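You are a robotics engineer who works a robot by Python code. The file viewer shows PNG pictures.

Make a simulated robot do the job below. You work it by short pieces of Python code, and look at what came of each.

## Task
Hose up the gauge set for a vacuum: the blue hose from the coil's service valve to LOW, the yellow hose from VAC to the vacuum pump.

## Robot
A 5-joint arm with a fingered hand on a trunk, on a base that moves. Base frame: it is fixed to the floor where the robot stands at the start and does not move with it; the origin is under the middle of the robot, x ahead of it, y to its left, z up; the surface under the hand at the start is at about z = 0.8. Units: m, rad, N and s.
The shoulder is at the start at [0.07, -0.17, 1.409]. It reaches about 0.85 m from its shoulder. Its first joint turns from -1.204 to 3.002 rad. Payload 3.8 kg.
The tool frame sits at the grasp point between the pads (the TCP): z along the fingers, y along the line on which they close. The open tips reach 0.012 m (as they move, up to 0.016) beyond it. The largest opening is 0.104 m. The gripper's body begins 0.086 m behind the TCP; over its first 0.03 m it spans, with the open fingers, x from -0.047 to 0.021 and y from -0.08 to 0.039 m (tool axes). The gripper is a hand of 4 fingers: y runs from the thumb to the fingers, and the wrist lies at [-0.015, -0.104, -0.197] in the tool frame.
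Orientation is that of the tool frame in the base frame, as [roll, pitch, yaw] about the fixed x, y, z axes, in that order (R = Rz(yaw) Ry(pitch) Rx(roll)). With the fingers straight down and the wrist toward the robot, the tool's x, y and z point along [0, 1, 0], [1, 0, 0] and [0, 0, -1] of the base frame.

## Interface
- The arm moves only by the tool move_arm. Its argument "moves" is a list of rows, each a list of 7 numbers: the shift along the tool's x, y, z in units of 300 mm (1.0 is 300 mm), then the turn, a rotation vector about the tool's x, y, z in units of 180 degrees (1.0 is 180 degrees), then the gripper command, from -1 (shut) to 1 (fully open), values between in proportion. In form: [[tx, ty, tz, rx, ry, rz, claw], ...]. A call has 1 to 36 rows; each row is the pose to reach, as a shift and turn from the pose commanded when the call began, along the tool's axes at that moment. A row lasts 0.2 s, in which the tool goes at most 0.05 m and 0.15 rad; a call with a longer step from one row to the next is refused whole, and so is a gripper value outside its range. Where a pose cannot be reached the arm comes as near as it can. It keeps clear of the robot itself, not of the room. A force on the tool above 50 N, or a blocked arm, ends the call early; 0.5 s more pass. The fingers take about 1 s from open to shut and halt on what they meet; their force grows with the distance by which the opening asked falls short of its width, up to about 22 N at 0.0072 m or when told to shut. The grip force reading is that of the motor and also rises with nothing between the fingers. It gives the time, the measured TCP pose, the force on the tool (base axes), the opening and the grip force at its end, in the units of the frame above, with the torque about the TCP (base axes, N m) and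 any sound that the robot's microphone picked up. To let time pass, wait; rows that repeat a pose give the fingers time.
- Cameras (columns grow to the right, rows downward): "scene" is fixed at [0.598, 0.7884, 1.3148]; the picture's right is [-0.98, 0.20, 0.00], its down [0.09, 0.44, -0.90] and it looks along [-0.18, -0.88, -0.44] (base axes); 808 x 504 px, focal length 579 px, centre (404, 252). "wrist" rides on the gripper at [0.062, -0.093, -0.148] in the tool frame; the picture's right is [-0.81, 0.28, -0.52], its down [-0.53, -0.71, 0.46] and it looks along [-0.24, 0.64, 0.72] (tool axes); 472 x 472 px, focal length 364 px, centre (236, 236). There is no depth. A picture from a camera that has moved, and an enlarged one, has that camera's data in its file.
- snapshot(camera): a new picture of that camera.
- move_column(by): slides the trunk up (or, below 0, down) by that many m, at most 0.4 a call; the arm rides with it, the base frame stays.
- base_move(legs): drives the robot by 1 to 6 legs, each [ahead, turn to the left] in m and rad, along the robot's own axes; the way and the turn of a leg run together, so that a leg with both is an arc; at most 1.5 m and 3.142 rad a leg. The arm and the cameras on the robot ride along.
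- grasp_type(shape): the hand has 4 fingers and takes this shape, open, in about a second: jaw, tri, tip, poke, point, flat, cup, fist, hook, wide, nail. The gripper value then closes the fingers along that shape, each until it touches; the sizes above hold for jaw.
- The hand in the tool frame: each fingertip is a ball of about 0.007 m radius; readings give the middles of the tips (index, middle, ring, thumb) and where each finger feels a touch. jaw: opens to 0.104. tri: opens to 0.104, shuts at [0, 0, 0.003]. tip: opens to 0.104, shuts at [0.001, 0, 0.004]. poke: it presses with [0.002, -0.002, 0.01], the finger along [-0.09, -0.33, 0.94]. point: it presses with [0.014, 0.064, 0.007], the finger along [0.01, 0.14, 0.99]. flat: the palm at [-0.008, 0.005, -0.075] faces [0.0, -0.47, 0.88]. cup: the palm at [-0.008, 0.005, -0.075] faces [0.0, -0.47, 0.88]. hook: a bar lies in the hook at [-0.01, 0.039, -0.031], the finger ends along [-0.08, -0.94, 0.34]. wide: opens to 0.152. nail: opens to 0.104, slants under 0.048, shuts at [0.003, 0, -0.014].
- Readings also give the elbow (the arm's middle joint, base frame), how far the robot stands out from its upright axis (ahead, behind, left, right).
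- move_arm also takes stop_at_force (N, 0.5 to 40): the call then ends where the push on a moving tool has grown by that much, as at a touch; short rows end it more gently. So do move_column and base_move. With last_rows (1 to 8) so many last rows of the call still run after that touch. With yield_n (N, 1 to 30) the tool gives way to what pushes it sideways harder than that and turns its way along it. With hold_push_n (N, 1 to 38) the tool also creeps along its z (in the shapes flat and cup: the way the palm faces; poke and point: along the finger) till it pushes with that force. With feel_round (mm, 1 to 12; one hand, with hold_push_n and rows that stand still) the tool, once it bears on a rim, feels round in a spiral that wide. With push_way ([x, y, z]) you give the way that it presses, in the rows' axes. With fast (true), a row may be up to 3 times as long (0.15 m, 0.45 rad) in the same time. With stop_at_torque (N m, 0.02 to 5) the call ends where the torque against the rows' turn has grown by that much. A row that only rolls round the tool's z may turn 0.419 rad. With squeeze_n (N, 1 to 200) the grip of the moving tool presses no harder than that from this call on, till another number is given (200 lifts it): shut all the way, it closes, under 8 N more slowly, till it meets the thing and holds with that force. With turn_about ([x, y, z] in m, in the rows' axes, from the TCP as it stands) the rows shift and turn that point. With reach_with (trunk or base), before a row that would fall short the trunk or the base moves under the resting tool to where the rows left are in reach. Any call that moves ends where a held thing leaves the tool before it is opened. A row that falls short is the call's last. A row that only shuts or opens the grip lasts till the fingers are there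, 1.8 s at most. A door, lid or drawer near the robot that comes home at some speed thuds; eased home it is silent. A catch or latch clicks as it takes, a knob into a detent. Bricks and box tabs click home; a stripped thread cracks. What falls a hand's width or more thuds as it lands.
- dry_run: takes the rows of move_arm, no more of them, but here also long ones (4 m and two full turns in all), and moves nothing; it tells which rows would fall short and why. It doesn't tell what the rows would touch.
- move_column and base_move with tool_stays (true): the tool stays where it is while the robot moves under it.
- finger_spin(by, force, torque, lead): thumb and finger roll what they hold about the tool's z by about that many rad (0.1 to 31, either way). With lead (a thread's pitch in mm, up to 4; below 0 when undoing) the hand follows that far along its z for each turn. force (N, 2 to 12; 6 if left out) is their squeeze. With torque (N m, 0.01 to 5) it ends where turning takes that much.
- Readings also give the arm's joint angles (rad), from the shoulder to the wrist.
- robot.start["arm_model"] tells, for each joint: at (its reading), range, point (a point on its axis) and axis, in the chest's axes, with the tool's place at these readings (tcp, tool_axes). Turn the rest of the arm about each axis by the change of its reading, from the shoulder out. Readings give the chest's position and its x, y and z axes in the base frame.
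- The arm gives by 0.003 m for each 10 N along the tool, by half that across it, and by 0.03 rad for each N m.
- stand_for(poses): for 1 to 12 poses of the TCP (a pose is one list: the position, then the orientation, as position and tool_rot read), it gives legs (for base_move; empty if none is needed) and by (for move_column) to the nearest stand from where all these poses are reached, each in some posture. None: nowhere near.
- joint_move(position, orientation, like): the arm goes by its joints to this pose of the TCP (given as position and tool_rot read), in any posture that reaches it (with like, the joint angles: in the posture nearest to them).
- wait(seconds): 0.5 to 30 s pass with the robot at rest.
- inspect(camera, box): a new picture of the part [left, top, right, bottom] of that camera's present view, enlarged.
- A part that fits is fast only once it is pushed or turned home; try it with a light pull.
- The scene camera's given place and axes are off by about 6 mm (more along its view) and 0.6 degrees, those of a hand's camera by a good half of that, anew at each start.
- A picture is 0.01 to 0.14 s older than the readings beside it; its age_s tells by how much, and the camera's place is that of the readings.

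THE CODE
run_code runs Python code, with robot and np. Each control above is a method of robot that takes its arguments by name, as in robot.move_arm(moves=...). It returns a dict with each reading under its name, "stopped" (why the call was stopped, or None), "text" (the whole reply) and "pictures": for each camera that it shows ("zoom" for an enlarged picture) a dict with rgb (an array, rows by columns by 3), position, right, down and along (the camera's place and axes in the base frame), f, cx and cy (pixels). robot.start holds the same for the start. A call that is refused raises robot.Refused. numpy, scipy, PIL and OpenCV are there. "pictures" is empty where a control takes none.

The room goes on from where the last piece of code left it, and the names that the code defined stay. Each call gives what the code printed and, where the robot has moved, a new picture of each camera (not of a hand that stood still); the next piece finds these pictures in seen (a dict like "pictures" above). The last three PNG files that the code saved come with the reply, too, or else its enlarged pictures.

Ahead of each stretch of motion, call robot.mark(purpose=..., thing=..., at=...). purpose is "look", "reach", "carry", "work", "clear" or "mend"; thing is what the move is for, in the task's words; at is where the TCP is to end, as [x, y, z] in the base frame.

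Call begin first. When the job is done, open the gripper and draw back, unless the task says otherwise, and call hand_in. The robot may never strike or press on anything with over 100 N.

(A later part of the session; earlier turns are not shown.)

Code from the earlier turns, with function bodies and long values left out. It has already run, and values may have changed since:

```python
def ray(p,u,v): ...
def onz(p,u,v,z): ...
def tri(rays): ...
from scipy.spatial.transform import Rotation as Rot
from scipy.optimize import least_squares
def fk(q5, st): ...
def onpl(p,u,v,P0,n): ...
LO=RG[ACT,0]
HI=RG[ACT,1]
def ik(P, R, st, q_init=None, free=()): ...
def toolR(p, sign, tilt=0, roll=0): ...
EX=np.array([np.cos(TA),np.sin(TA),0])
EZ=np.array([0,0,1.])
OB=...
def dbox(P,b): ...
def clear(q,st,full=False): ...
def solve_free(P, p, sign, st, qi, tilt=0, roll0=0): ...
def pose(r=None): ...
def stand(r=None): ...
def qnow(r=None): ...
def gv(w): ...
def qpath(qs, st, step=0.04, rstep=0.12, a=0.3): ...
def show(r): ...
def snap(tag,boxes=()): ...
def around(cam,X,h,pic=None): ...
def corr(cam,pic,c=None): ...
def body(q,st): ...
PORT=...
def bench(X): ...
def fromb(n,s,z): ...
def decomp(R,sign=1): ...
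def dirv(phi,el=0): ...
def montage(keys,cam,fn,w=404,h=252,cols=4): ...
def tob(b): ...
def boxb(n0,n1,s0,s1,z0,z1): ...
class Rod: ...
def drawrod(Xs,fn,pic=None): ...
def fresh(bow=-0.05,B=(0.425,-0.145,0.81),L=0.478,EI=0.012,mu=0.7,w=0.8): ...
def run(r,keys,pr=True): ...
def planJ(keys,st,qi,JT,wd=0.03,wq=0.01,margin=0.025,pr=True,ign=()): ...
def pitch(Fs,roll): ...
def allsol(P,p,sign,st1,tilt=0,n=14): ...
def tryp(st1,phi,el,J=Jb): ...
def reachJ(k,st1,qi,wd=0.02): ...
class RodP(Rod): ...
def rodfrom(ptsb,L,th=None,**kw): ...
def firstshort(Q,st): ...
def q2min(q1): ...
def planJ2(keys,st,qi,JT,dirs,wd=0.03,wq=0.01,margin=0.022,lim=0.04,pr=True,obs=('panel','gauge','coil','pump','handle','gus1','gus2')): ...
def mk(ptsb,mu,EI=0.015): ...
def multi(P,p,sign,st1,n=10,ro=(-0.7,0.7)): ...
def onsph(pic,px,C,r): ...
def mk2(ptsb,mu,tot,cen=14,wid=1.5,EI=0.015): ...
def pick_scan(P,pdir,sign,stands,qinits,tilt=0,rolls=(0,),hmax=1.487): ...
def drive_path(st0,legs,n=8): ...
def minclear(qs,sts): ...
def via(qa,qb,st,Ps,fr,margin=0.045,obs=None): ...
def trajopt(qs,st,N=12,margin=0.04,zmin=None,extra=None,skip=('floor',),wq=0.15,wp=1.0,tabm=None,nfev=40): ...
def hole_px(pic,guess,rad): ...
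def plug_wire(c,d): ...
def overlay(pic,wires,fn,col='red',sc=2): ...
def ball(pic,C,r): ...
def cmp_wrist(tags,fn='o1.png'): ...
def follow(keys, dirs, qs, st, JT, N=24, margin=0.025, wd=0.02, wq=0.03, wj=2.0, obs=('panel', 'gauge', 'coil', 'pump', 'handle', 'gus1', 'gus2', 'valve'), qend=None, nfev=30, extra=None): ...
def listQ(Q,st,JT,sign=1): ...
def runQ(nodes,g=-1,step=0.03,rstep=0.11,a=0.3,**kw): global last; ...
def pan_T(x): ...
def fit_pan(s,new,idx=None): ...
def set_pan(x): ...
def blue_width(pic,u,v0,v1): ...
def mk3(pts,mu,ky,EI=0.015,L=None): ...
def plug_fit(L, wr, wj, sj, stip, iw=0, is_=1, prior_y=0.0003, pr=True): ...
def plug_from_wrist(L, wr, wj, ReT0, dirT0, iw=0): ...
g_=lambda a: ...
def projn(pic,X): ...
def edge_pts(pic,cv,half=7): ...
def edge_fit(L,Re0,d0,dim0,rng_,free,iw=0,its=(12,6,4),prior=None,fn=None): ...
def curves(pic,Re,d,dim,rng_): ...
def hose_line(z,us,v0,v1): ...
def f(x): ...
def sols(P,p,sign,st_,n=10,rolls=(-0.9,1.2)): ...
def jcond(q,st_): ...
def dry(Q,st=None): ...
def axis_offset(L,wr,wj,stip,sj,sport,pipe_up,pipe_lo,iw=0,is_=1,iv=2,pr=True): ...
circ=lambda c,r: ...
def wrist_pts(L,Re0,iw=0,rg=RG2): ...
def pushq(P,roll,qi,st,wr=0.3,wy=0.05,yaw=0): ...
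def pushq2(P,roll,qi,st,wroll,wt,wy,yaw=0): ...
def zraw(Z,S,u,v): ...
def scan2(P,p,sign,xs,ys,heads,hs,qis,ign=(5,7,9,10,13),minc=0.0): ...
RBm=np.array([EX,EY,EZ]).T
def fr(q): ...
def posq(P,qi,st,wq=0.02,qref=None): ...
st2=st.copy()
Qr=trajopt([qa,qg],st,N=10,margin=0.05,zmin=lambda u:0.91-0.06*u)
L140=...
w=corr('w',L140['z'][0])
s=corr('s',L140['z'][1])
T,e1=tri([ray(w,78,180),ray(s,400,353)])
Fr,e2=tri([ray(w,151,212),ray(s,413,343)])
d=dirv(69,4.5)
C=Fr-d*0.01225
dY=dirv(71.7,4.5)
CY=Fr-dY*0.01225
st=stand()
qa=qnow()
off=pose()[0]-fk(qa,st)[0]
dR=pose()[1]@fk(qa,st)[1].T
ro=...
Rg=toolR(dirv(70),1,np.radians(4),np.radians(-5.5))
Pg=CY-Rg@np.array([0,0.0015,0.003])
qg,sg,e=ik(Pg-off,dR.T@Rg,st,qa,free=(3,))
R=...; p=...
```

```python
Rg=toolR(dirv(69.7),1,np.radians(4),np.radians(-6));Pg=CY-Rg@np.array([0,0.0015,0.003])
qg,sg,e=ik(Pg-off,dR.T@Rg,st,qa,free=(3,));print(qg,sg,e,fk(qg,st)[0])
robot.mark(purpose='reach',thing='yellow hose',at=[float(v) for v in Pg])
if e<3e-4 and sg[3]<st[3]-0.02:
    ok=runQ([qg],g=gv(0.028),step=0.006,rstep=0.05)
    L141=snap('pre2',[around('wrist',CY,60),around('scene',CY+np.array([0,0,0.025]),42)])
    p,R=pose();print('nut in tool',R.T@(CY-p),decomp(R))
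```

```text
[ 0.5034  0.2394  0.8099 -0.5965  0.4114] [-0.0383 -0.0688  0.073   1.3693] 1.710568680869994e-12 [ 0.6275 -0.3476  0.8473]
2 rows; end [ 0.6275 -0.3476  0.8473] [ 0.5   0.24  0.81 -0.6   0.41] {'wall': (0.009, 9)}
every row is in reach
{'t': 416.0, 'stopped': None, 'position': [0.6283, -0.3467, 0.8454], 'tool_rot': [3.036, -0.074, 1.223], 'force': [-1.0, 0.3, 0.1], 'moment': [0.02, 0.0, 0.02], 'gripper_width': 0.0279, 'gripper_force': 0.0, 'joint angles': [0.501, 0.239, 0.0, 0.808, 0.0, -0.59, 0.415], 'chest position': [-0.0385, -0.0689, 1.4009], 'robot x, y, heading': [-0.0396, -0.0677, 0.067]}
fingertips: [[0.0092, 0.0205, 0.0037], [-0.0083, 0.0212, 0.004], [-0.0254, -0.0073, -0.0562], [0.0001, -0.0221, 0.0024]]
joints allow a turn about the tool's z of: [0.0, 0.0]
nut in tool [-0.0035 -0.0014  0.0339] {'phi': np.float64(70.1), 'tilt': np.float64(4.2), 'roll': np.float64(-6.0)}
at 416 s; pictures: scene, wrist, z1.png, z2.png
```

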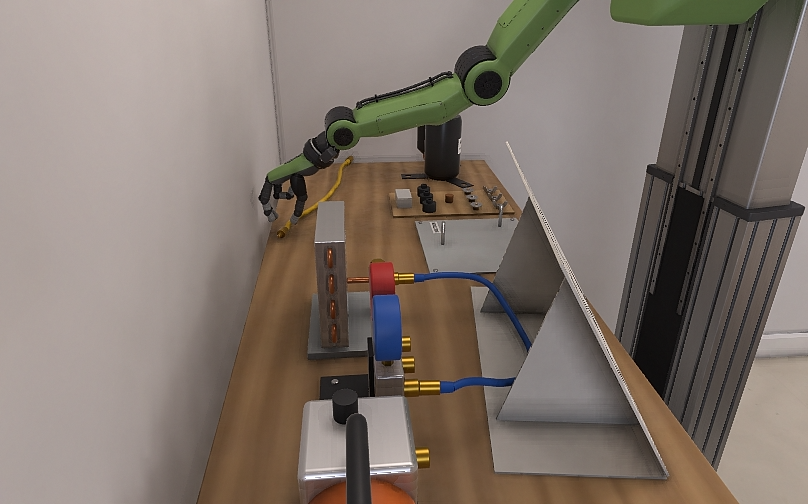

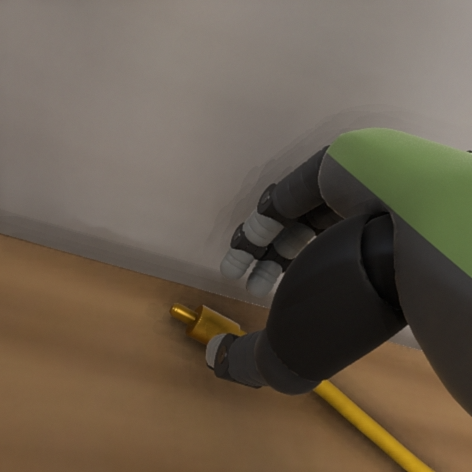

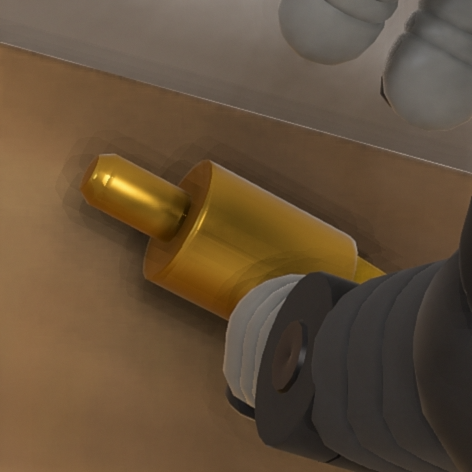

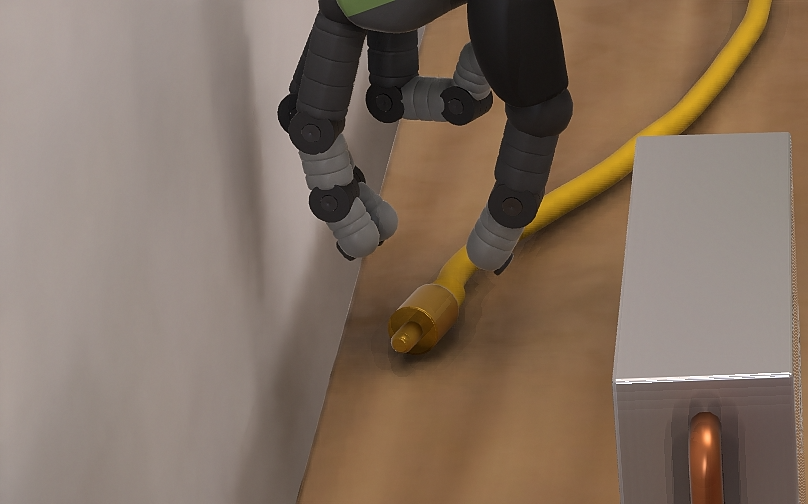

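```python
w=corr('w',L141['z'][0]);s=corr('s',L141['z'][1]);p,R=pose(L141['r'])
T,e1=tri([ray(w,91,180),ray(s,401,343)]);Fr,e2=tri([ray(w,179,218),ray(s,412,331)])
print(bench(T),bench(Fr),e1,e2)
CY2=Fr-dY*0.01225;print(R.T@(CY2-p), 'after -0.031:',R.T@(CY2-p+np.array([0,0,0.031])))
overlay(w,plug_wire(CY2,dY),'o1.png')
for uv,xx in (((357,235),0.009),((489,250),0.0)):
    X=onpl(s,*uv,p+R[:,0]*xx,R[:,0]);print(uv,(R.T@(X-p)).round(4))
X=onpl(s,412,331,Fr,R[:,0]);print('front by scene',R.T@(X-p))
```

```text
[ 0.6668 -0.2578  0.8137] [ 0.6648 -0.2713  0.8122] [0.0009579628561236724, 0.0009579628561236122] [0.0005556498493689388, 0.0005556498493693672]
[-0.0037 -0.0012  0.034 ] after -0.031: [-0.0015  0.0021  0.0033]
(357, 235) [0.009  0.0195 0.0014]
(489, 250) [ 0.     -0.0246  0.0026]
front by scene [ 0.0085 -0.001   0.0337]
at 416 s; pictures: o1.png
```

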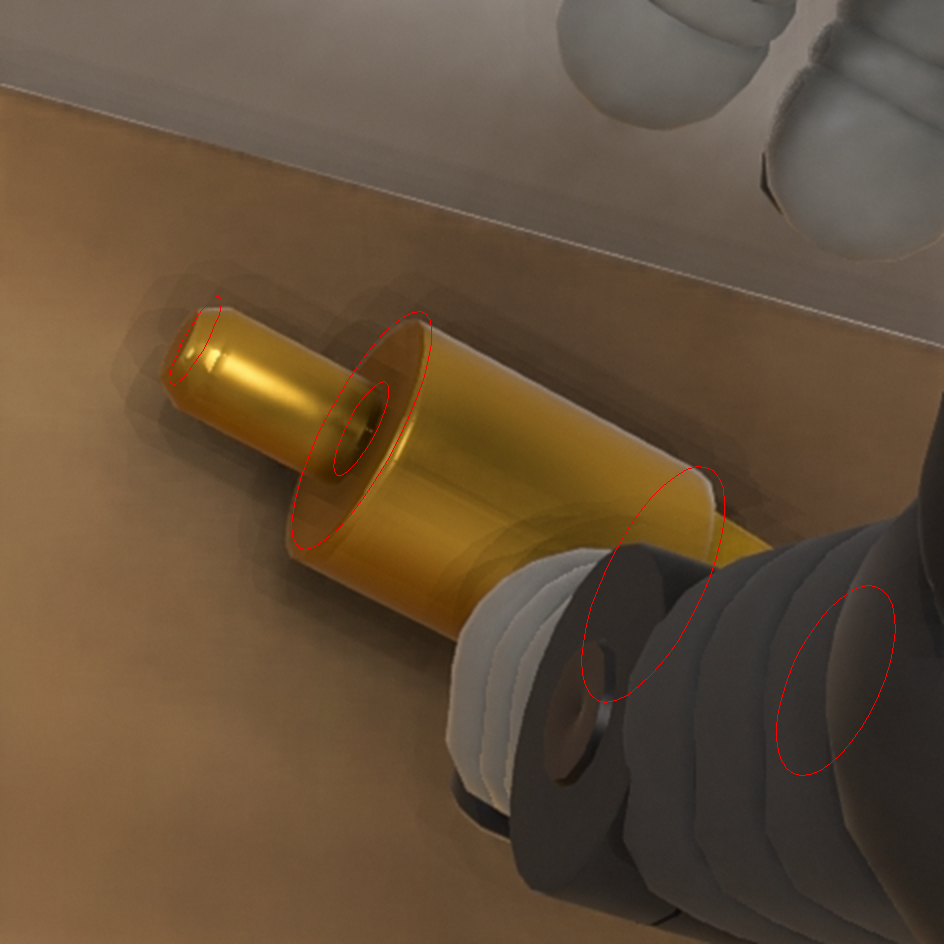

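```python
robot.mark(purpose='reach',thing='yellow hose',at=[float(v) for v in pose()[0]-np.array([0,0,0.0315])])
last=robot.move_column(by=-0.0315,stop_at_force=4);show(last)
L142=snap('at',[around('wrist',CY2,55),around('scene',CY2+np.array([0,0,0.008]),42)])
p,R=pose();print('nut in tool',R.T@(CY2-p),decomp(R))
```

```text
{'t': 418.4, 'stopped': None, 'position': [0.6291, -0.3463, 0.815], 'tool_rot': [3.038, -0.074, 1.222], 'force': [-0.3, 0.7, 1.5], 'moment': [0.0, 0.05, 0.0], 'gripper_width': 0.0278, 'gripper_force': 0.0, 'joint angles': [0.503, 0.239, 0.0, 0.805, 0.0, -0.59, 0.415], 'chest position': [-0.039, -0.0686, 1.37], 'robot x, y, heading': [-0.0396, -0.0677, 0.067]}
fingertips: [[0.0092, 0.0205, 0.0037], [-0.0083, 0.0212, 0.004], [-0.0254, -0.0073, -0.0562], [0.0001, -0.0221, 0.0024]]
touch: [-, -, -, [0.0024, -0.025, 0.0126]]
nut in tool [-0.0021  0.0014  0.0038] {'phi': np.float64(70.0), 'tilt': np.float64(4.2), 'roll': np.float64(-5.9)}
at 418 s; pictures: scene, wrist, z1.png, z2.png
```

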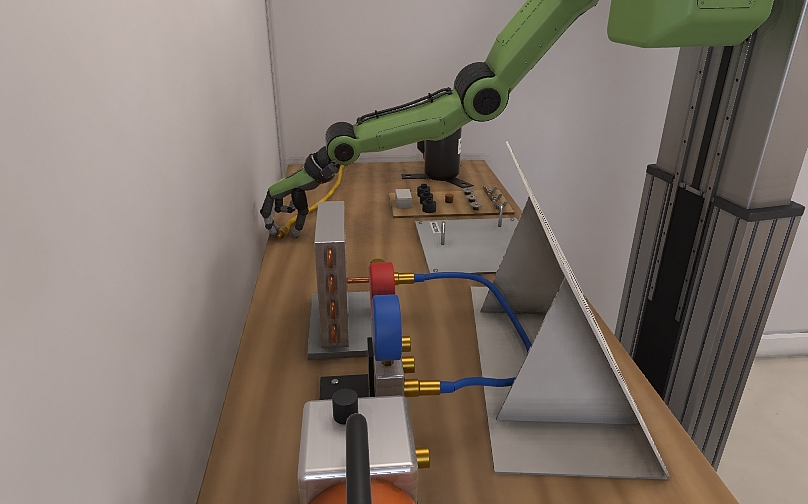

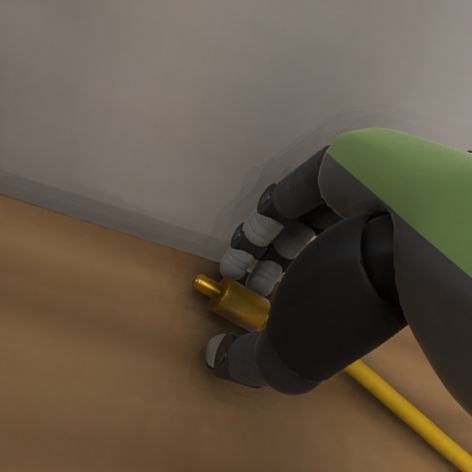

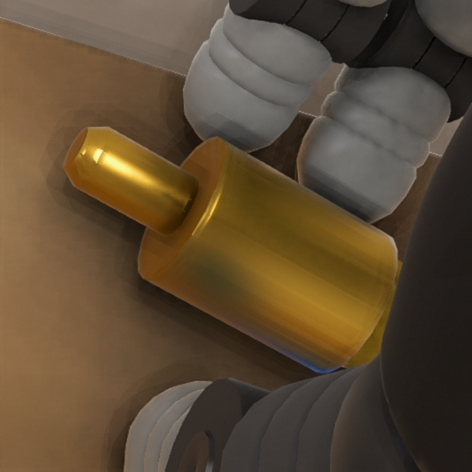

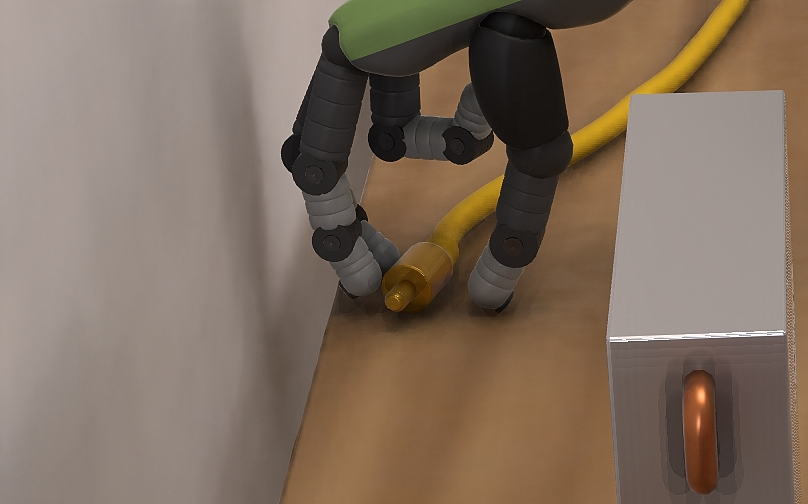

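```python
w=corr('w',L142['z'][0]);s=corr('s',L142['z'][1]);p,R=pose(L142['r'])
zz=robot.inspect(camera='scene',box=[255,212,325,256])['pictures']['zoom'];zs=corr('s',zz)
T,e1=tri([ray(w,75,157),ray(s,396,301)]);Fr,e2=tri([ray(w,182,208),ray(s,407,289)])
print(R.T@(T-p),R.T@(Fr-p),e1,e2)
th=np.linspace(0,2*np.pi,40)[:,None]
tips=[p+R@np.array(t) for t in last['fingertips']]
def ballw(pic,C,r):
    v=C-np.array(pic['position']);v/=np.linalg.norm(v);a=np.cross(v,EZ);a/=np.linalg.norm(a);b=np.cross(v,a);return C+r*(np.cos(th)*a+np.sin(th)*b)
overlay(zs,plug_wire(Fr-dY*0.01225,dY)+[ballw(zs,tips[i],0.007) for i in (0,1,3)],'o1.png')
overlay(w,plug_wire(Fr-dY*0.01225,dY)+[ballw(w,tips[i],0.007) for i in (0,1,3)],'o2.png')
```

```text
[0.0228 0.0001 0.0033] [0.0087 0.0015 0.0041] [0.0005672349374825754, 0.0005672349374824077] [0.0001918008657962645, 0.00019180086579631146]
at 418 s; pictures: o1.png, o2.png
```

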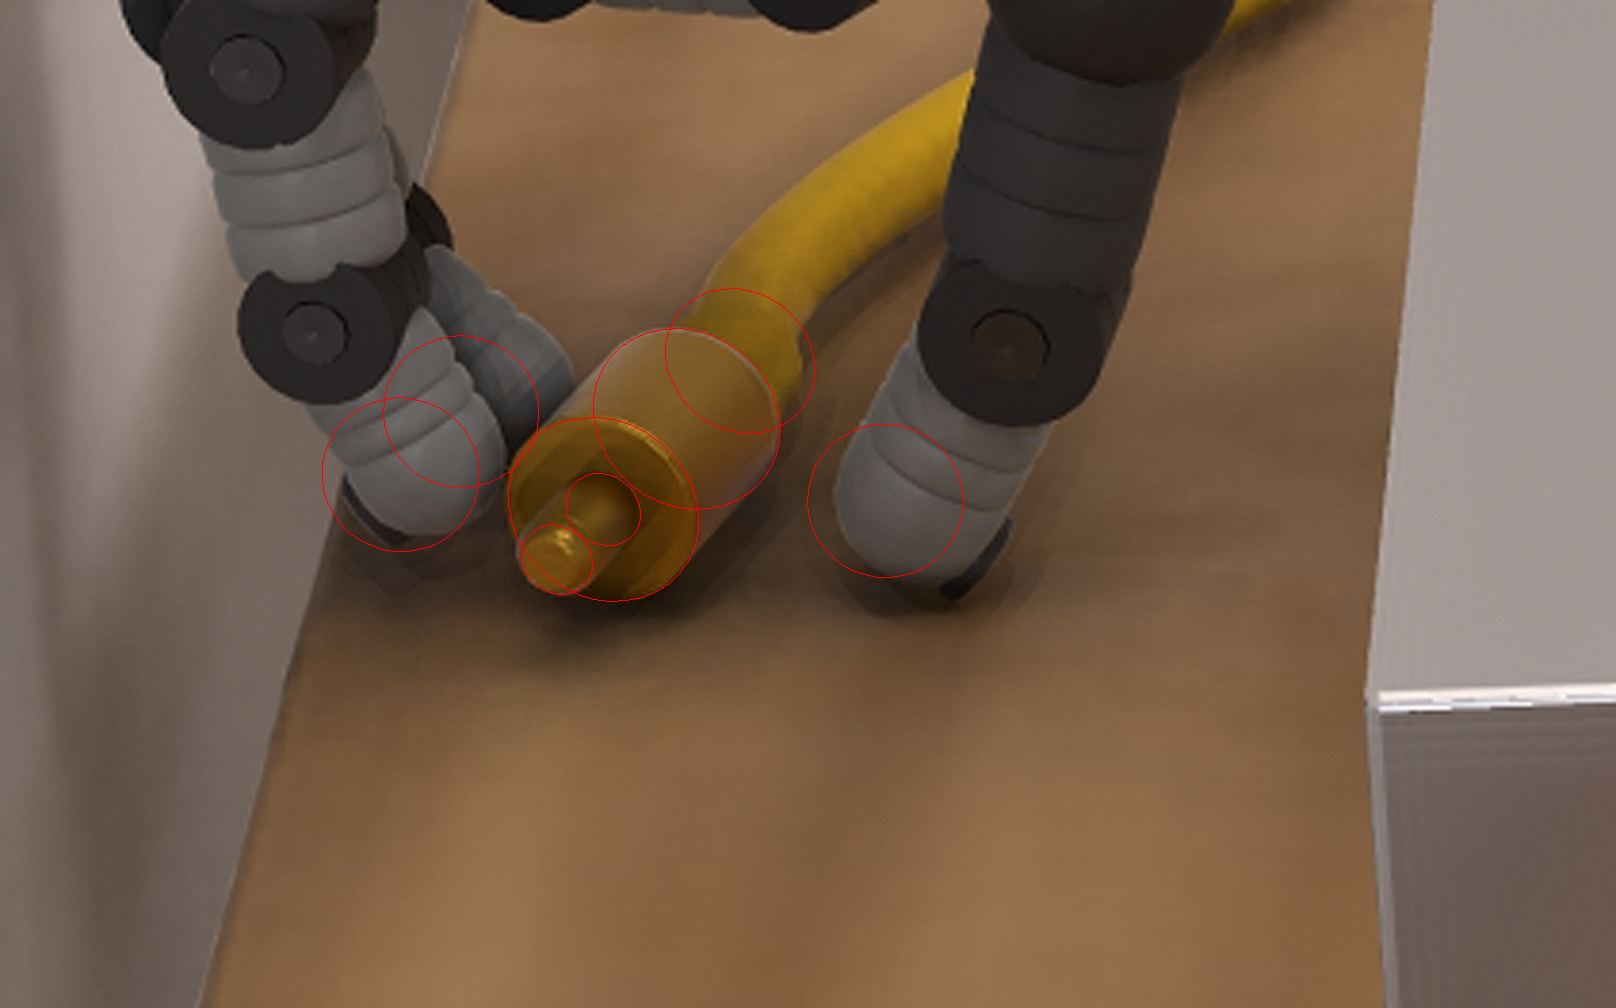

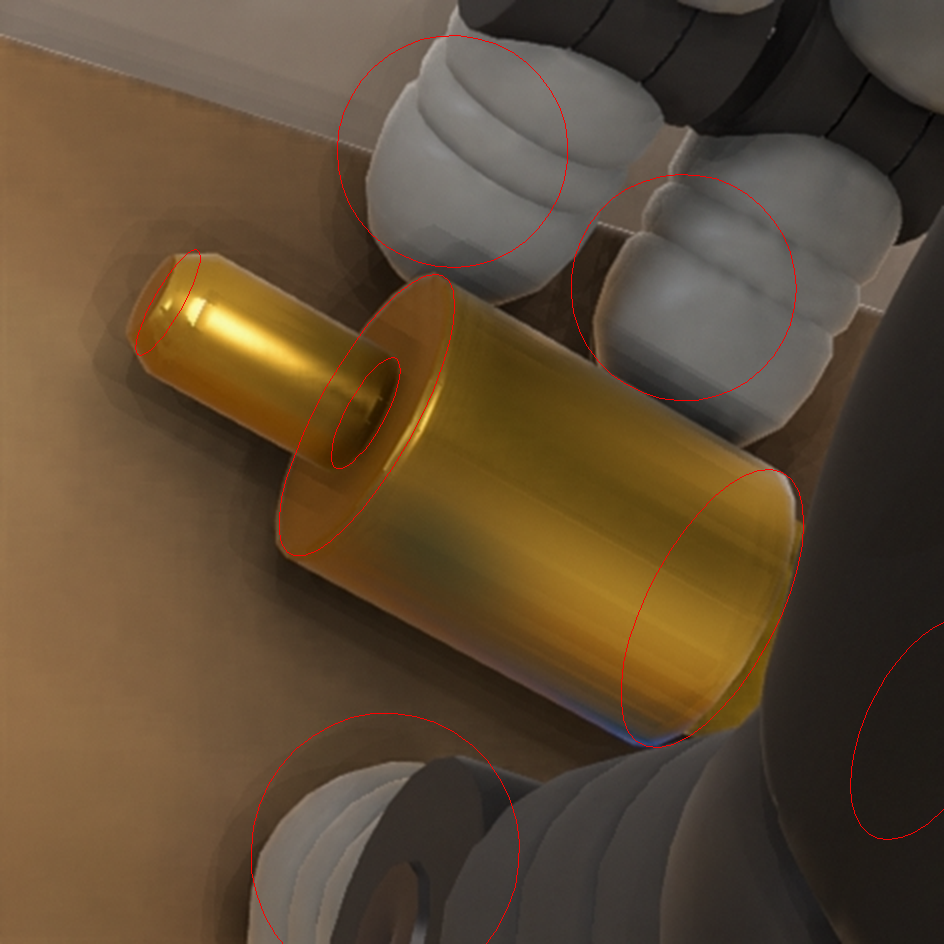

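```python
robot.mark(purpose='reach',thing='yellow hose',at=[float(v) for v in pose()[0]-np.array([0,0,0.0012])])
last=robot.move_column(by=-0.0012);show(last)
last=robot.move_arm(moves=[[0,0,0,0,0,0,gv(0.0175)]]);show(last)
L143=snap('near',[around('wrist',CY2,55),('scene',[255,212,325,256])])
```

```text
{'t': 419.2, 'stopped': None, 'position': [0.6277, -0.3481, 0.8153], 'tool_rot': [3.037, -0.075, 1.223], 'force': [-2.0, -0.8, 4.6], 'moment': [0.04, 0.11, 0.06], 'gripper_width': 0.028, 'gripper_force': 0.1, 'joint angles': [0.506, 0.237, 0.0, 0.798, 0.0, -0.586, 0.414], 'chest position': [-0.0395, -0.0685, 1.3701], 'robot x, y, heading': [-0.0396, -0.0678, 0.067]}
fingertips: [[0.0092, 0.0205, 0.0037], [-0.0083, 0.0212, 0.004], [-0.0254, -0.0073, -0.0562], [-0.0011, -0.0219, 0.0024]]
touch: [-, -, -, [0.0035, -0.0255, 0.011]]
{'t': 420.9, 'stopped': None, 'position': [0.6274, -0.3473, 0.8134], 'tool_rot': [3.037, -0.075, 1.219], 'force': [0.4, 0.2, 1.3], 'moment': [0.03, 0.03, 0.05], 'gripper_width': 0.0188, 'gripper_force': 4.4, 'joint angles': [0.506, 0.237, 0.0, 0.792, 0.0, -0.581, 0.414], 'chest position': [-0.0387, -0.0686, 1.3701], 'robot x, y, heading': [-0.0396, -0.0677, 0.067]}
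mean force: [-0.4, 0.28, 1.85]
fingertips: [[0.0087, 0.0154, 0.0033], [-0.0092, 0.0156, 0.0035], [-0.0264, -0.0058, -0.0636], [0.0007, -0.0139, 0.0022]]
touch: [[0.008, 0.0086, 0.0025], [-0.0085, 0.0097, 0.0032], -, [0.0022, -0.012, 0.0074]]
joints allow a turn about the tool's z of: [0.0, 0.0]
at 421 s; pictures: scene, wrist, z1.png, z2.png
```

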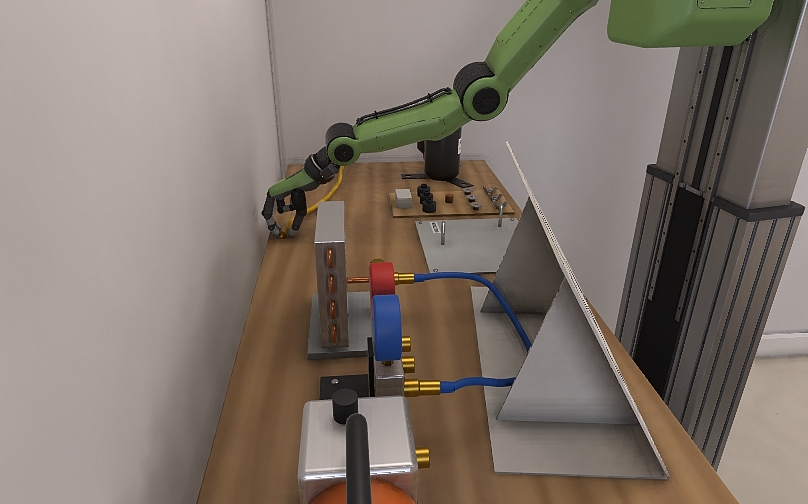

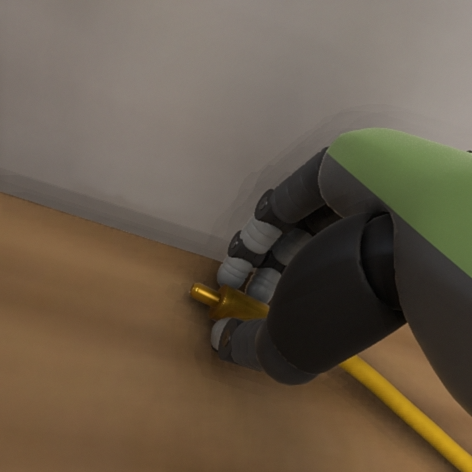

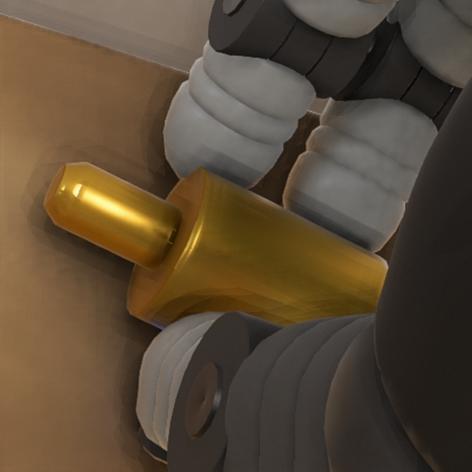

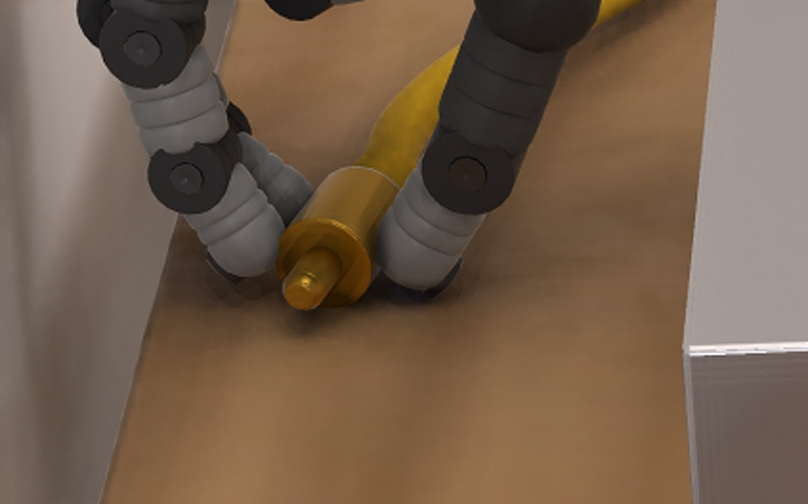

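```python
last=robot.move_arm(moves=[[0,0,0,0,0,0,-1]]);show(last)
L144=snap('shut',[around('wrist',CY2,55),('scene',[255,212,325,256])])
```

```text
{'t': 421.7, 'stopped': None, 'position': [0.6271, -0.3475, 0.8129], 'tool_rot': [3.037, -0.075, 1.219], 'force': [-0.5, 0.1, 1.1], 'moment': [0.04, -0.01, 0.02], 'gripper_width': 0.0159, 'gripper_force': 22.1, 'joint angles': [0.506, 0.237, 0.0, 0.792, 0.0, -0.579, 0.414], 'chest position': [-0.0386, -0.0686, 1.3701], 'robot x, y, heading': [-0.0396, -0.0677, 0.067]}
mean force: [0.71, 0.3, 0.61]
fingertips: [[0.0077, 0.0142, 0.0029], [-0.0089, 0.0143, 0.0032], [-0.0248, -0.0042, -0.0658], [-0.0005, -0.0134, 0.0025]]
touch: [[0.0076, 0.0091, 0.0032], [-0.0096, 0.0091, 0.0029], -, [-0.0009, -0.008, 0.0019]]
joints allow a turn about the tool's z of: [0.0, 0.0]
at 422 s; pictures: scene, wrist, z1.png, z2.png
```

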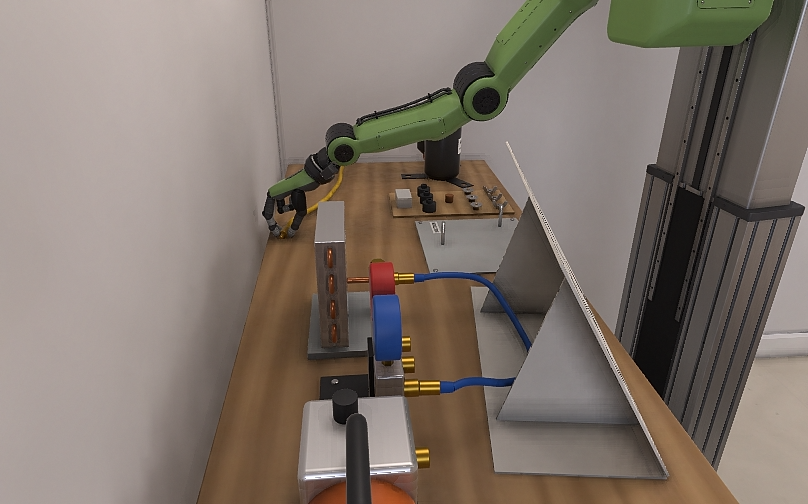

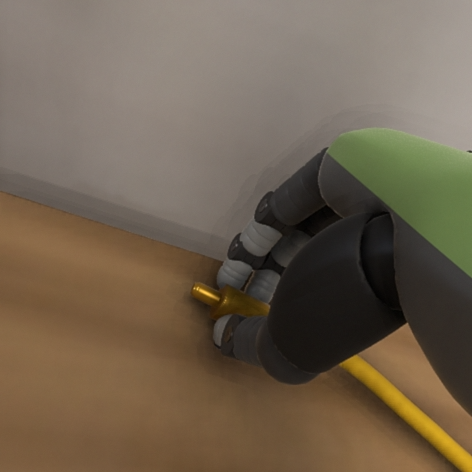

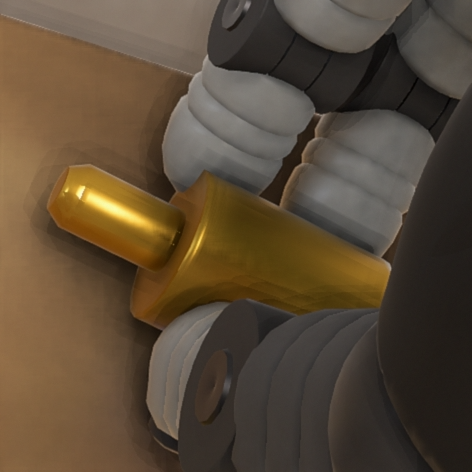

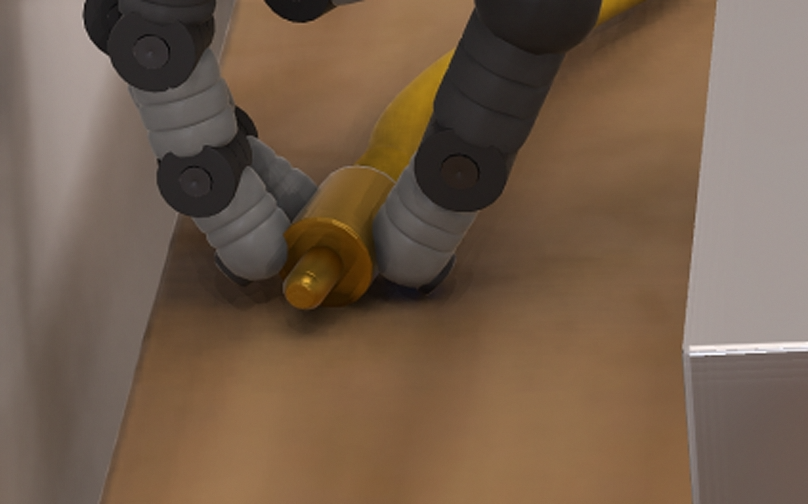

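```python
st=stand();qa=qnow();JT=np.array([-0.029,0.0,0.003]);TIP=np.array([0.0255,0.0,0.003])
OB['bsv']=(fromb(0.375,0.05,0.868),np.array([0.075,0.012,0.014]),RBm)
OB['blow']=(fromb(0.40,0.311,0.8705),np.array([0.048,0.009,0.009]),RBm)
HD=50
stV=np.array([st[0],st[1],np.radians(HD),1.478])
qV,ro,e=solve_free(PORT['VAC']-EX*(0.0255+0.012)+np.array([0,0,0.003]),EX,1,stV,np.array([0.46,0.05,0.87,-1.4,2.52]),0,0.6);print(qV,np.degrees(ro),e,clear(qV,stV,True))
stU=st.copy();stU[3]=1.478
stsT=drive_path(stU,[(0,stV[2]-st[2])],n=8)
keysO=[k for k in OB if k not in('floor',)]
def fT(q):
    res=[0.03*(q-qa),0.03*(q-qV)]
    for s_ in stsT+[st]:
        B,rr=body(q,s_);res.append(5*np.maximum(0.045-np.array([(dbox(B,OB[k])-rr).min() for k in keysO]),0))
    p,r,_=fk(q,stsT[-1]);Jb=bench(p+r@JT)
    return np.r_[np.concatenate(res),2*(Jb[0]-0.385),0.5*(Jb[2]-1.0),0.2*(Jb[1]-0.13),0.15*r[2,0]]
qT=least_squares(fT,np.array([0.1,0.15,1.4,-1.3,1.3]),bounds=(LO+0.08,HI-0.08)).x
print(qT.round(3),minclear([qT],stsT+[st]))
for s_ in [st]+stsT:
    p,r,_=fk(qT,s_);print(bench(p+r@JT).round(3),[float(v) for v in decomp(r).values()])
```

```text
[ 0.3811  0.0188  1.0115 -1.4185  2.5375] 35.203843170927506 8.891545670891521e-09 {'panel': (0.029, 18), 'gauge': (0.032, 7), 'blow': (0.036, 12)}
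[ 0.003  0.204  1.824 -1.762  1.248] {'coil': (0.044, 9), 'panel': (0.049, 16), 'stud': (0.06, 12)}
[ 0.377 -0.249  0.854] [23.0, -0.3, 24.7]
[ 0.377 -0.249  0.962] [23.0, -0.3, 24.7]
[ 0.394 -0.201  0.962] [29.5, -0.3, 24.7]
[ 0.406 -0.152  0.962] [36.1, -0.3, 24.7]
[ 0.412 -0.101  0.962] [42.6, -0.3, 24.7]
[ 0.413 -0.051  0.962] [49.2, -0.3, 24.7]
[ 0.408 -0.     0.962] [55.7, -0.3, 24.7]
[0.396 0.05  0.962] [62.3, -0.3, 24.7]
[0.38  0.098 0.962] [68.8, -0.3, 24.7]
at 422 s; pictures: none, as the robot has not moved
```

```python
def fT(q):
    res=[0.03*(q-qa),0.03*(q-qV)]
    for s_ in stsT+[st]:
        B,rr=body(q,s_);res.append(5*np.maximum(0.045-np.array([(dbox(B,OB[k])-rr).min() for k in keysO]),0))
    p,r,_=fk(q,stsT[-1]);Jb=bench(p+r@JT);p0,r0,_=fk(q,st);J0=bench(p0+r0@JT)
    return np.r_[np.concatenate(res),2*(Jb[0]-0.395),1.5*(Jb[2]-1.035),2*(J0[0]-0.46),0.15*r[2,0]]
qT=least_squares(fT,np.array([0.2,0.1,1.7,-1.6,1.2]),bounds=(LO+0.08,HI-0.08)).x
print(qT.round(3),minclear([qT],stsT+[st]))
Js=[]
p,r,_=fk(qa,st);J0=bench(p+r@JT);print(J0)
qs1=planJ2([(J0[0]-0.018,J0[1]+0.012,0.827),(J0[0]-0.05,J0[1]+0.04,0.85)],st,qa,JT,[dirv(69,2),dirv(65,0)],wd=0.05,wq=0.02,obs=('coil',))
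Q1=trajopt([qs1[-1],qT],st,N=6,margin=0.04)
Q=qpath(qs1[:-1]+list(Q1),st,step=0.03,rstep=0.1);listQ(Q,st,JT)
Js=[bench(fk(q,st)[0]+fk(q,st)[1]@JT) for q in Q]+[bench(fk(qT,s_)[0]+fk(qT,s_)[1]@JT) for s_ in stsT]
Q2=trajopt([qT,qV+np.array([0,0,0,0,0])],stV,N=8,margin=0.03)
Js+=[bench(fk(q,stV)[0]+fk(q,stV)[1]@JT) for q in Q2]
F=np.array([0.53,-0.765])
for Jb in Js:
    Lh=np.sqrt(0.475**2-(Jb[2]-0.81)**2);d=np.linalg.norm(Jb[:2]-F)
    if d>Lh: F=Jb[:2]+(F-Jb[:2])*Lh/d
    print(Jb.round(3),F.round(3))
listQ(Q2,stV,JT)
```

```text
[ 0.328  0.108  1.657 -1.927  1.261] {'coil': (0.05, 10), 'panel': (0.049, 29), 'gauge': (0.046, 10)}
[ 0.6519 -0.3092  0.8079]
(np.float64(0.6338917713642794), np.float64(-0.2971855934173096), 0.827) [ 0.47  0.23  0.97 -0.82  0.41] J [ 0.634 -0.297  0.827] {'phi': 69.4, 'tilt': 2.6, 'roll': -0.7} {'wall': (0.024, 9), 'table': (0.051, 12)}
(np.float64(0.6018917713642794), np.float64(-0.26918559341730963), 0.85) [ 0.48  0.19  1.11 -1.14  0.45] J [ 0.602 -0.269  0.85 ] {'phi': 66.1, 'tilt': 1.7, 'roll': 9.6} {'wall': (0.048, 9)}
0 [ 0.49  0.24  0.85 -0.65  0.41] [ 0.647 -0.306  0.813] [70.0, 3.7, -4.7] {'wall': (0.014, 9)}
1 [ 0.47  0.23  0.93 -0.76  0.41] [ 0.638 -0.3    0.822] [69.7, 3.0, -2.1] {'wall': (0.021, 9)}
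2 [ 0.47  0.22  1.01 -0.9   0.41] [ 0.627 -0.291  0.833] [68.8, 2.3, 1.8] {'wall': (0.029, 9)}
3 [ 0.48  0.2   1.06 -1.05  0.43] [ 0.612 -0.278  0.842] [67.4, 1.8, 6.8] {}
4 [ 0.47  0.19  1.14 -1.2   0.48] [ 0.595 -0.265  0.855] [64.1, 2.2, 11.1] {}
5 [ 0.45  0.18  1.2  -1.28  0.58] [ 0.58  -0.257  0.859] [59.1, 3.4, 13.6] {}
6 [ 0.43  0.18  1.27 -1.37  0.67] [ 0.565 -0.248  0.866] [54.0, 4.2, 16.2] {}
7 [ 0.42  0.17  1.33 -1.46  0.76] [ 0.549 -0.238  0.874] [48.8, 4.6, 18.8] {}
8 [ 0.4   0.16  1.39 -1.55  0.85] [ 0.533 -0.229  0.882] [43.5, 4.7, 21.3] {}
9 [ 0.38  0.15  1.45 -1.64  0.94] [ 0.517 -0.219  0.89 ] [38.2, 4.4, 23.7] {}
10 [ 0.37  0.14  1.52 -1.73  1.04] [ 0.501 -0.21   0.899] [32.9, 3.8, 25.9] {}
11 [ 0.35  0.13  1.57 -1.81  1.12] [ 0.486 -0.201  0.908] [27.9, 3.1, 27.8] {}
12 [ 0.34  0.12  1.61 -1.87  1.19] [ 0.475 -0.194  0.914] [24.2, 2.3, 29.1] {}
13 [ 0.33  0.11  1.64 -1.91  1.24] [ 0.467 -0.189  0.919] [21.6, 1.8, 29.9] {}
14 [ 0.33  0.11  1.66 -1.93  1.26] [ 0.463 -0.186  0.921] [20.2, 1.5, 30.4] {}
[ 0.647 -0.306  0.813] [ 0.53  -0.765]
[ 0.638 -0.3    0.822] [ 0.53  -0.763]
[ 0.627 -0.291  0.833] [ 0.532 -0.756]
[ 0.612 -0.278  0.842] [ 0.534 -0.745]
[ 0.595 -0.265  0.855] [ 0.535 -0.734]
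[ 0.58  -0.257  0.859] [ 0.536 -0.727]
[ 0.565 -0.248  0.866] [ 0.536 -0.718]
[ 0.549 -0.238  0.874] [ 0.537 -0.709]
[ 0.533 -0.229  0.882] [ 0.537 -0.698]
[ 0.517 -0.219  0.89 ] [ 0.536 -0.687]
[ 0.501 -0.21   0.899] [ 0.535 -0.675]
[ 0.486 -0.201  0.908] [ 0.534 -0.663]
[ 0.475 -0.194  0.914] [ 0.533 -0.653]
[ 0.467 -0.189  0.919] [ 0.532 -0.647]
[ 0.463 -0.186  0.921] [ 0.531 -0.643]
[ 0.463 -0.186  1.029] [ 0.525 -0.603]
[ 0.473 -0.129  1.029] [ 0.519 -0.548]
[ 0.476 -0.071  1.029] [ 0.514 -0.491]
[ 0.472 -0.013  1.029] [ 0.509 -0.433]
[0.462 0.044 1.029] [ 0.503 -0.376]
[0.446 0.099 1.029] [ 0.496 -0.319]
[0.423 0.153 1.029] [ 0.488 -0.264]
[0.395 0.203 1.029] [ 0.477 -0.21 ]
[0.395 0.203 1.029] [ 0.477 -0.21 ]
[0.38  0.212 1.015] [ 0.476 -0.205]
[0.367 0.222 0.999] [ 0.475 -0.201]
[0.36  0.23  0.982] [ 0.474 -0.198]
[0.358 0.238 0.964] [ 0.474 -0.196]
[0.359 0.245 0.945] [ 0.474 -0.196]
[0.362 0.252 0.926] [ 0.473 -0.195]
[0.367 0.258 0.907] [ 0.473 -0.195]
[0.374 0.264 0.888] [ 0.473 -0.194]
[0.382 0.269 0.871] [ 0.473 -0.193]
0 [ 0.33  0.11  1.66 -1.93  1.26] [0.395 0.203 1.029] [66.0, 1.5, 30.4] {}
1 [ 0.32  0.08  1.62 -1.91  1.41] [0.38  0.212 1.015] [57.7, 0.8, 32.4] {}
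2 [ 0.31  0.06  1.57 -1.89  1.56] [0.367 0.222 0.999] [49.4, -0.2, 33.9] {'gauge': (0.029, 9)}
3 [ 0.31  0.04  1.51 -1.85  1.71] [0.36  0.23  0.982] [41.2, -1.2, 34.6] {'gauge': (0.03, 9)}
4 [ 0.31  0.03  1.44 -1.8   1.85] [0.358 0.238 0.964] [33.1, -1.8, 34.8] {'gauge': (0.034, 9)}
5 [ 0.32  0.02  1.36 -1.73  2.  ] [0.359 0.245 0.945] [25.1, -2.1, 34.6] {'gauge': (0.031, 7)}
6 [ 0.33  0.02  1.28 -1.67  2.14] [0.362 0.252 0.926] [17.2, -2.0, 34.5] {'gauge': (0.03, 7)}
7 [ 0.35  0.02  1.2  -1.59  2.27] [0.367 0.258 0.907] [9.5, -1.5, 34.4] {'gauge': (0.031, 7)}
8 [ 0.36  0.02  1.1  -1.51  2.4 ] [0.374 0.264 0.888] [1.8, -0.8, 34.6] {'gauge': (0.031, 7)}
9 [ 0.38  0.02  1.01 -1.42  2.54] [0.382 0.269 0.871] [-5.8, 0.0, 35.2] {'panel': (0.029, 18), 'gauge': (0.032, 7)}
at 422 s; pictures: none, as the robot has not moved
```

```python
robot.mark(purpose='carry',thing='yellow hose to VAC',at=[float(v) for v in PORT['VAC']-EX*0.012])
ok=runQ(qs1[1:],g=-1,step=0.012,rstep=0.06,stop_at_force=3.5)
L145=snap('lift1',[around('wrist',pose()[0],55),('scene',[250,140,430,252])])
```

```text
8 rows; end [ 0.5838 -0.3024  0.8537] [ 0.48  0.19  1.11 -1.14  0.45] {'wall': (0.012, 9), 'table': (0.033, 12)}
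every row is in reach
{'t': 425.2, 'stopped': None, 'position': [0.5833, -0.3025, 0.8523], 'tool_rot': [-2.978, -0.031, 1.158], 'force': [-0.6, -0.7, 0.0], 'moment': [0.08, -0.05, 0.02], 'gripper_width': 0.0149, 'gripper_force': 22.1, 'joint angles': [0.469, 0.194, 0.0, 1.114, 0.0, -1.14, 0.445], 'chest position': [-0.0369, -0.069, 1.3702], 'robot x, y, heading': [-0.0396, -0.0677, 0.067]}
fingertips: [[0.008, 0.0131, 0.0028], [-0.0089, 0.0143, 0.0032], [-0.0252, -0.004, -0.0663], [-0.0005, -0.0134, 0.0025]]
touch: [[0.0078, 0.0091, 0.0026], [-0.0092, 0.0096, 0.0027], -, [-0.0004, -0.0075, 0.0016]]
joints allow a turn about the tool's z of: [0.0, 0.0]
at 425 s; pictures: scene, wrist, z1.png, z2.png
```

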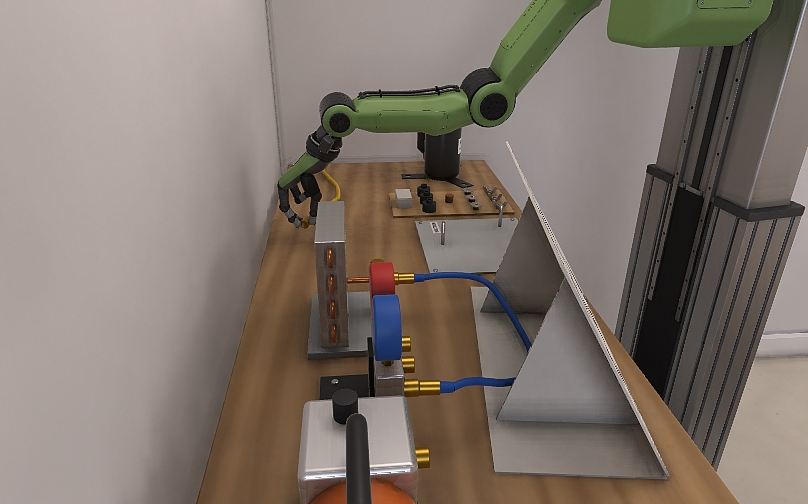

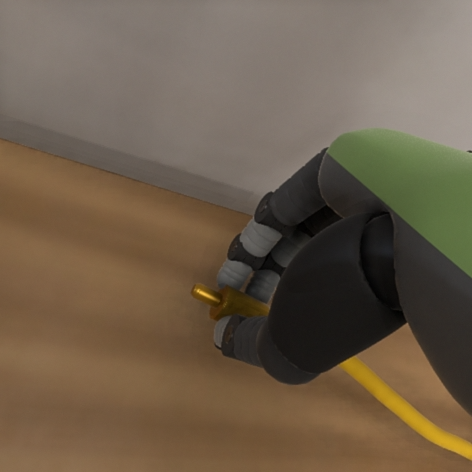

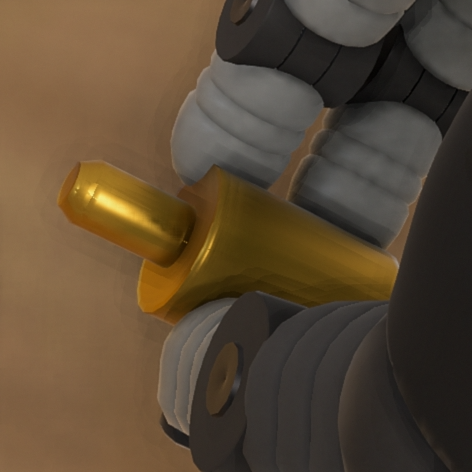

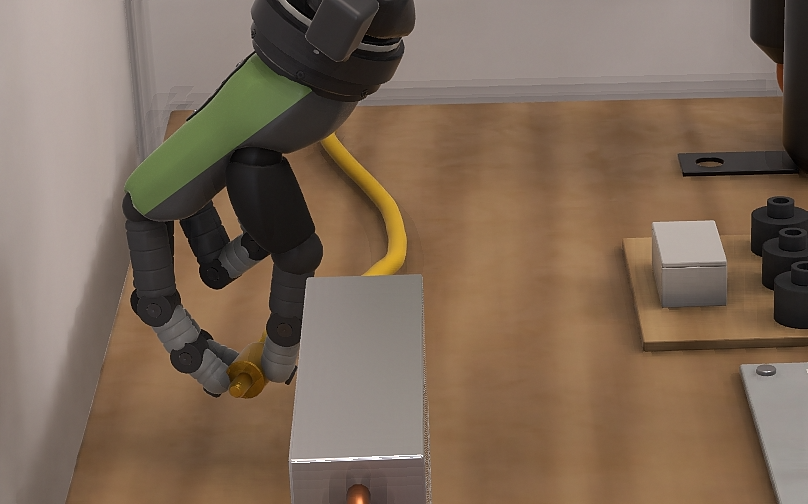

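```python
L146=snap('far',[('scene',[265,140,355,196]),('wrist',[300,300,472,472])])
s=corr('s',L146['s'])
for uv in ((290,167),(322,170),(339,195)): print(bench(onz(s,*uv,0.808)))
```

```text
[ 0.6822 -0.7357  0.808 ]
[ 0.5925 -0.7     0.808 ]
[ 0.5455 -0.5011  0.808 ]
at 425 s; pictures: z1.png, z2.png
```

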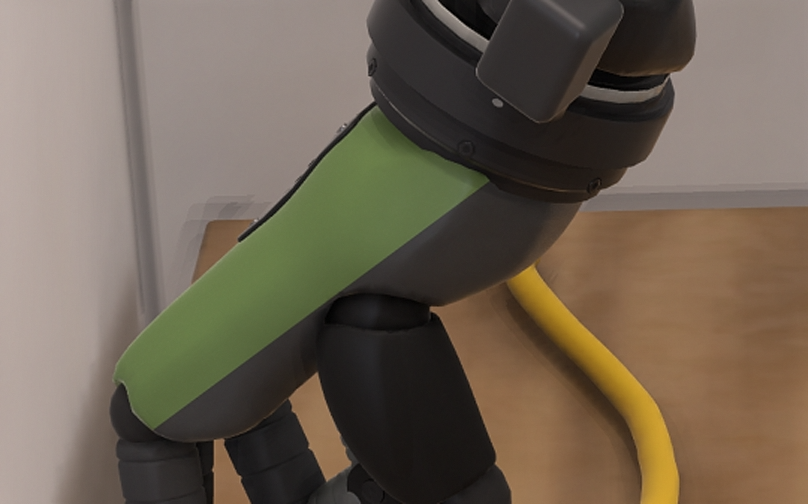

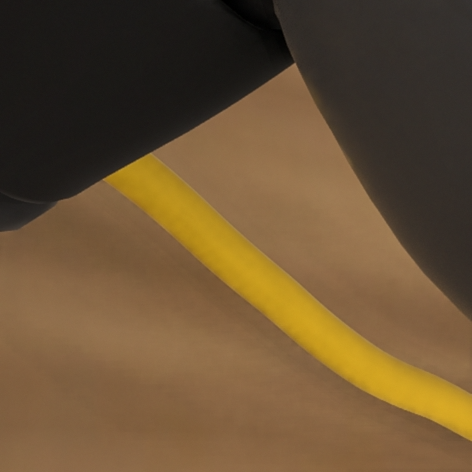

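```python
robot.mark(purpose='carry',thing='yellow hose to VAC',at=[float(v) for v in PORT['VAC']-EX*0.012])
last=robot.move_column(by=float(1.478-stand()[3]));show(last)
L147=snap('lift2',[around('wrist',pose()[0],55),('scene',[250,120,430,232])])
```

```text
{'t': 427.1, 'stopped': None, 'position': [0.5845, -0.3035, 0.9593], 'tool_rot': [-2.976, -0.029, 1.158], 'force': [0.7, 0.8, -0.3], 'moment': [0.01, -0.03, 0.03], 'gripper_width': 0.0148, 'gripper_force': 22.3, 'joint angles': [0.471, 0.195, 0.0, 1.122, 0.0, -1.148, 0.445], 'chest position': [-0.0374, -0.0689, 1.4735], 'robot x, y, heading': [-0.0396, -0.0677, 0.067]}
fingertips: [[0.008, 0.0131, 0.0028], [-0.0097, 0.0152, 0.0031], [-0.0252, -0.004, -0.0663], [-0.0005, -0.0134, 0.0025]]
touch: [[0.0078, 0.0096, 0.0033], [-0.0085, 0.0103, 0.0027], -, [0.0006, -0.0082, 0.0024]]
at 427 s; pictures: scene, wrist, z1.png, z2.png
```

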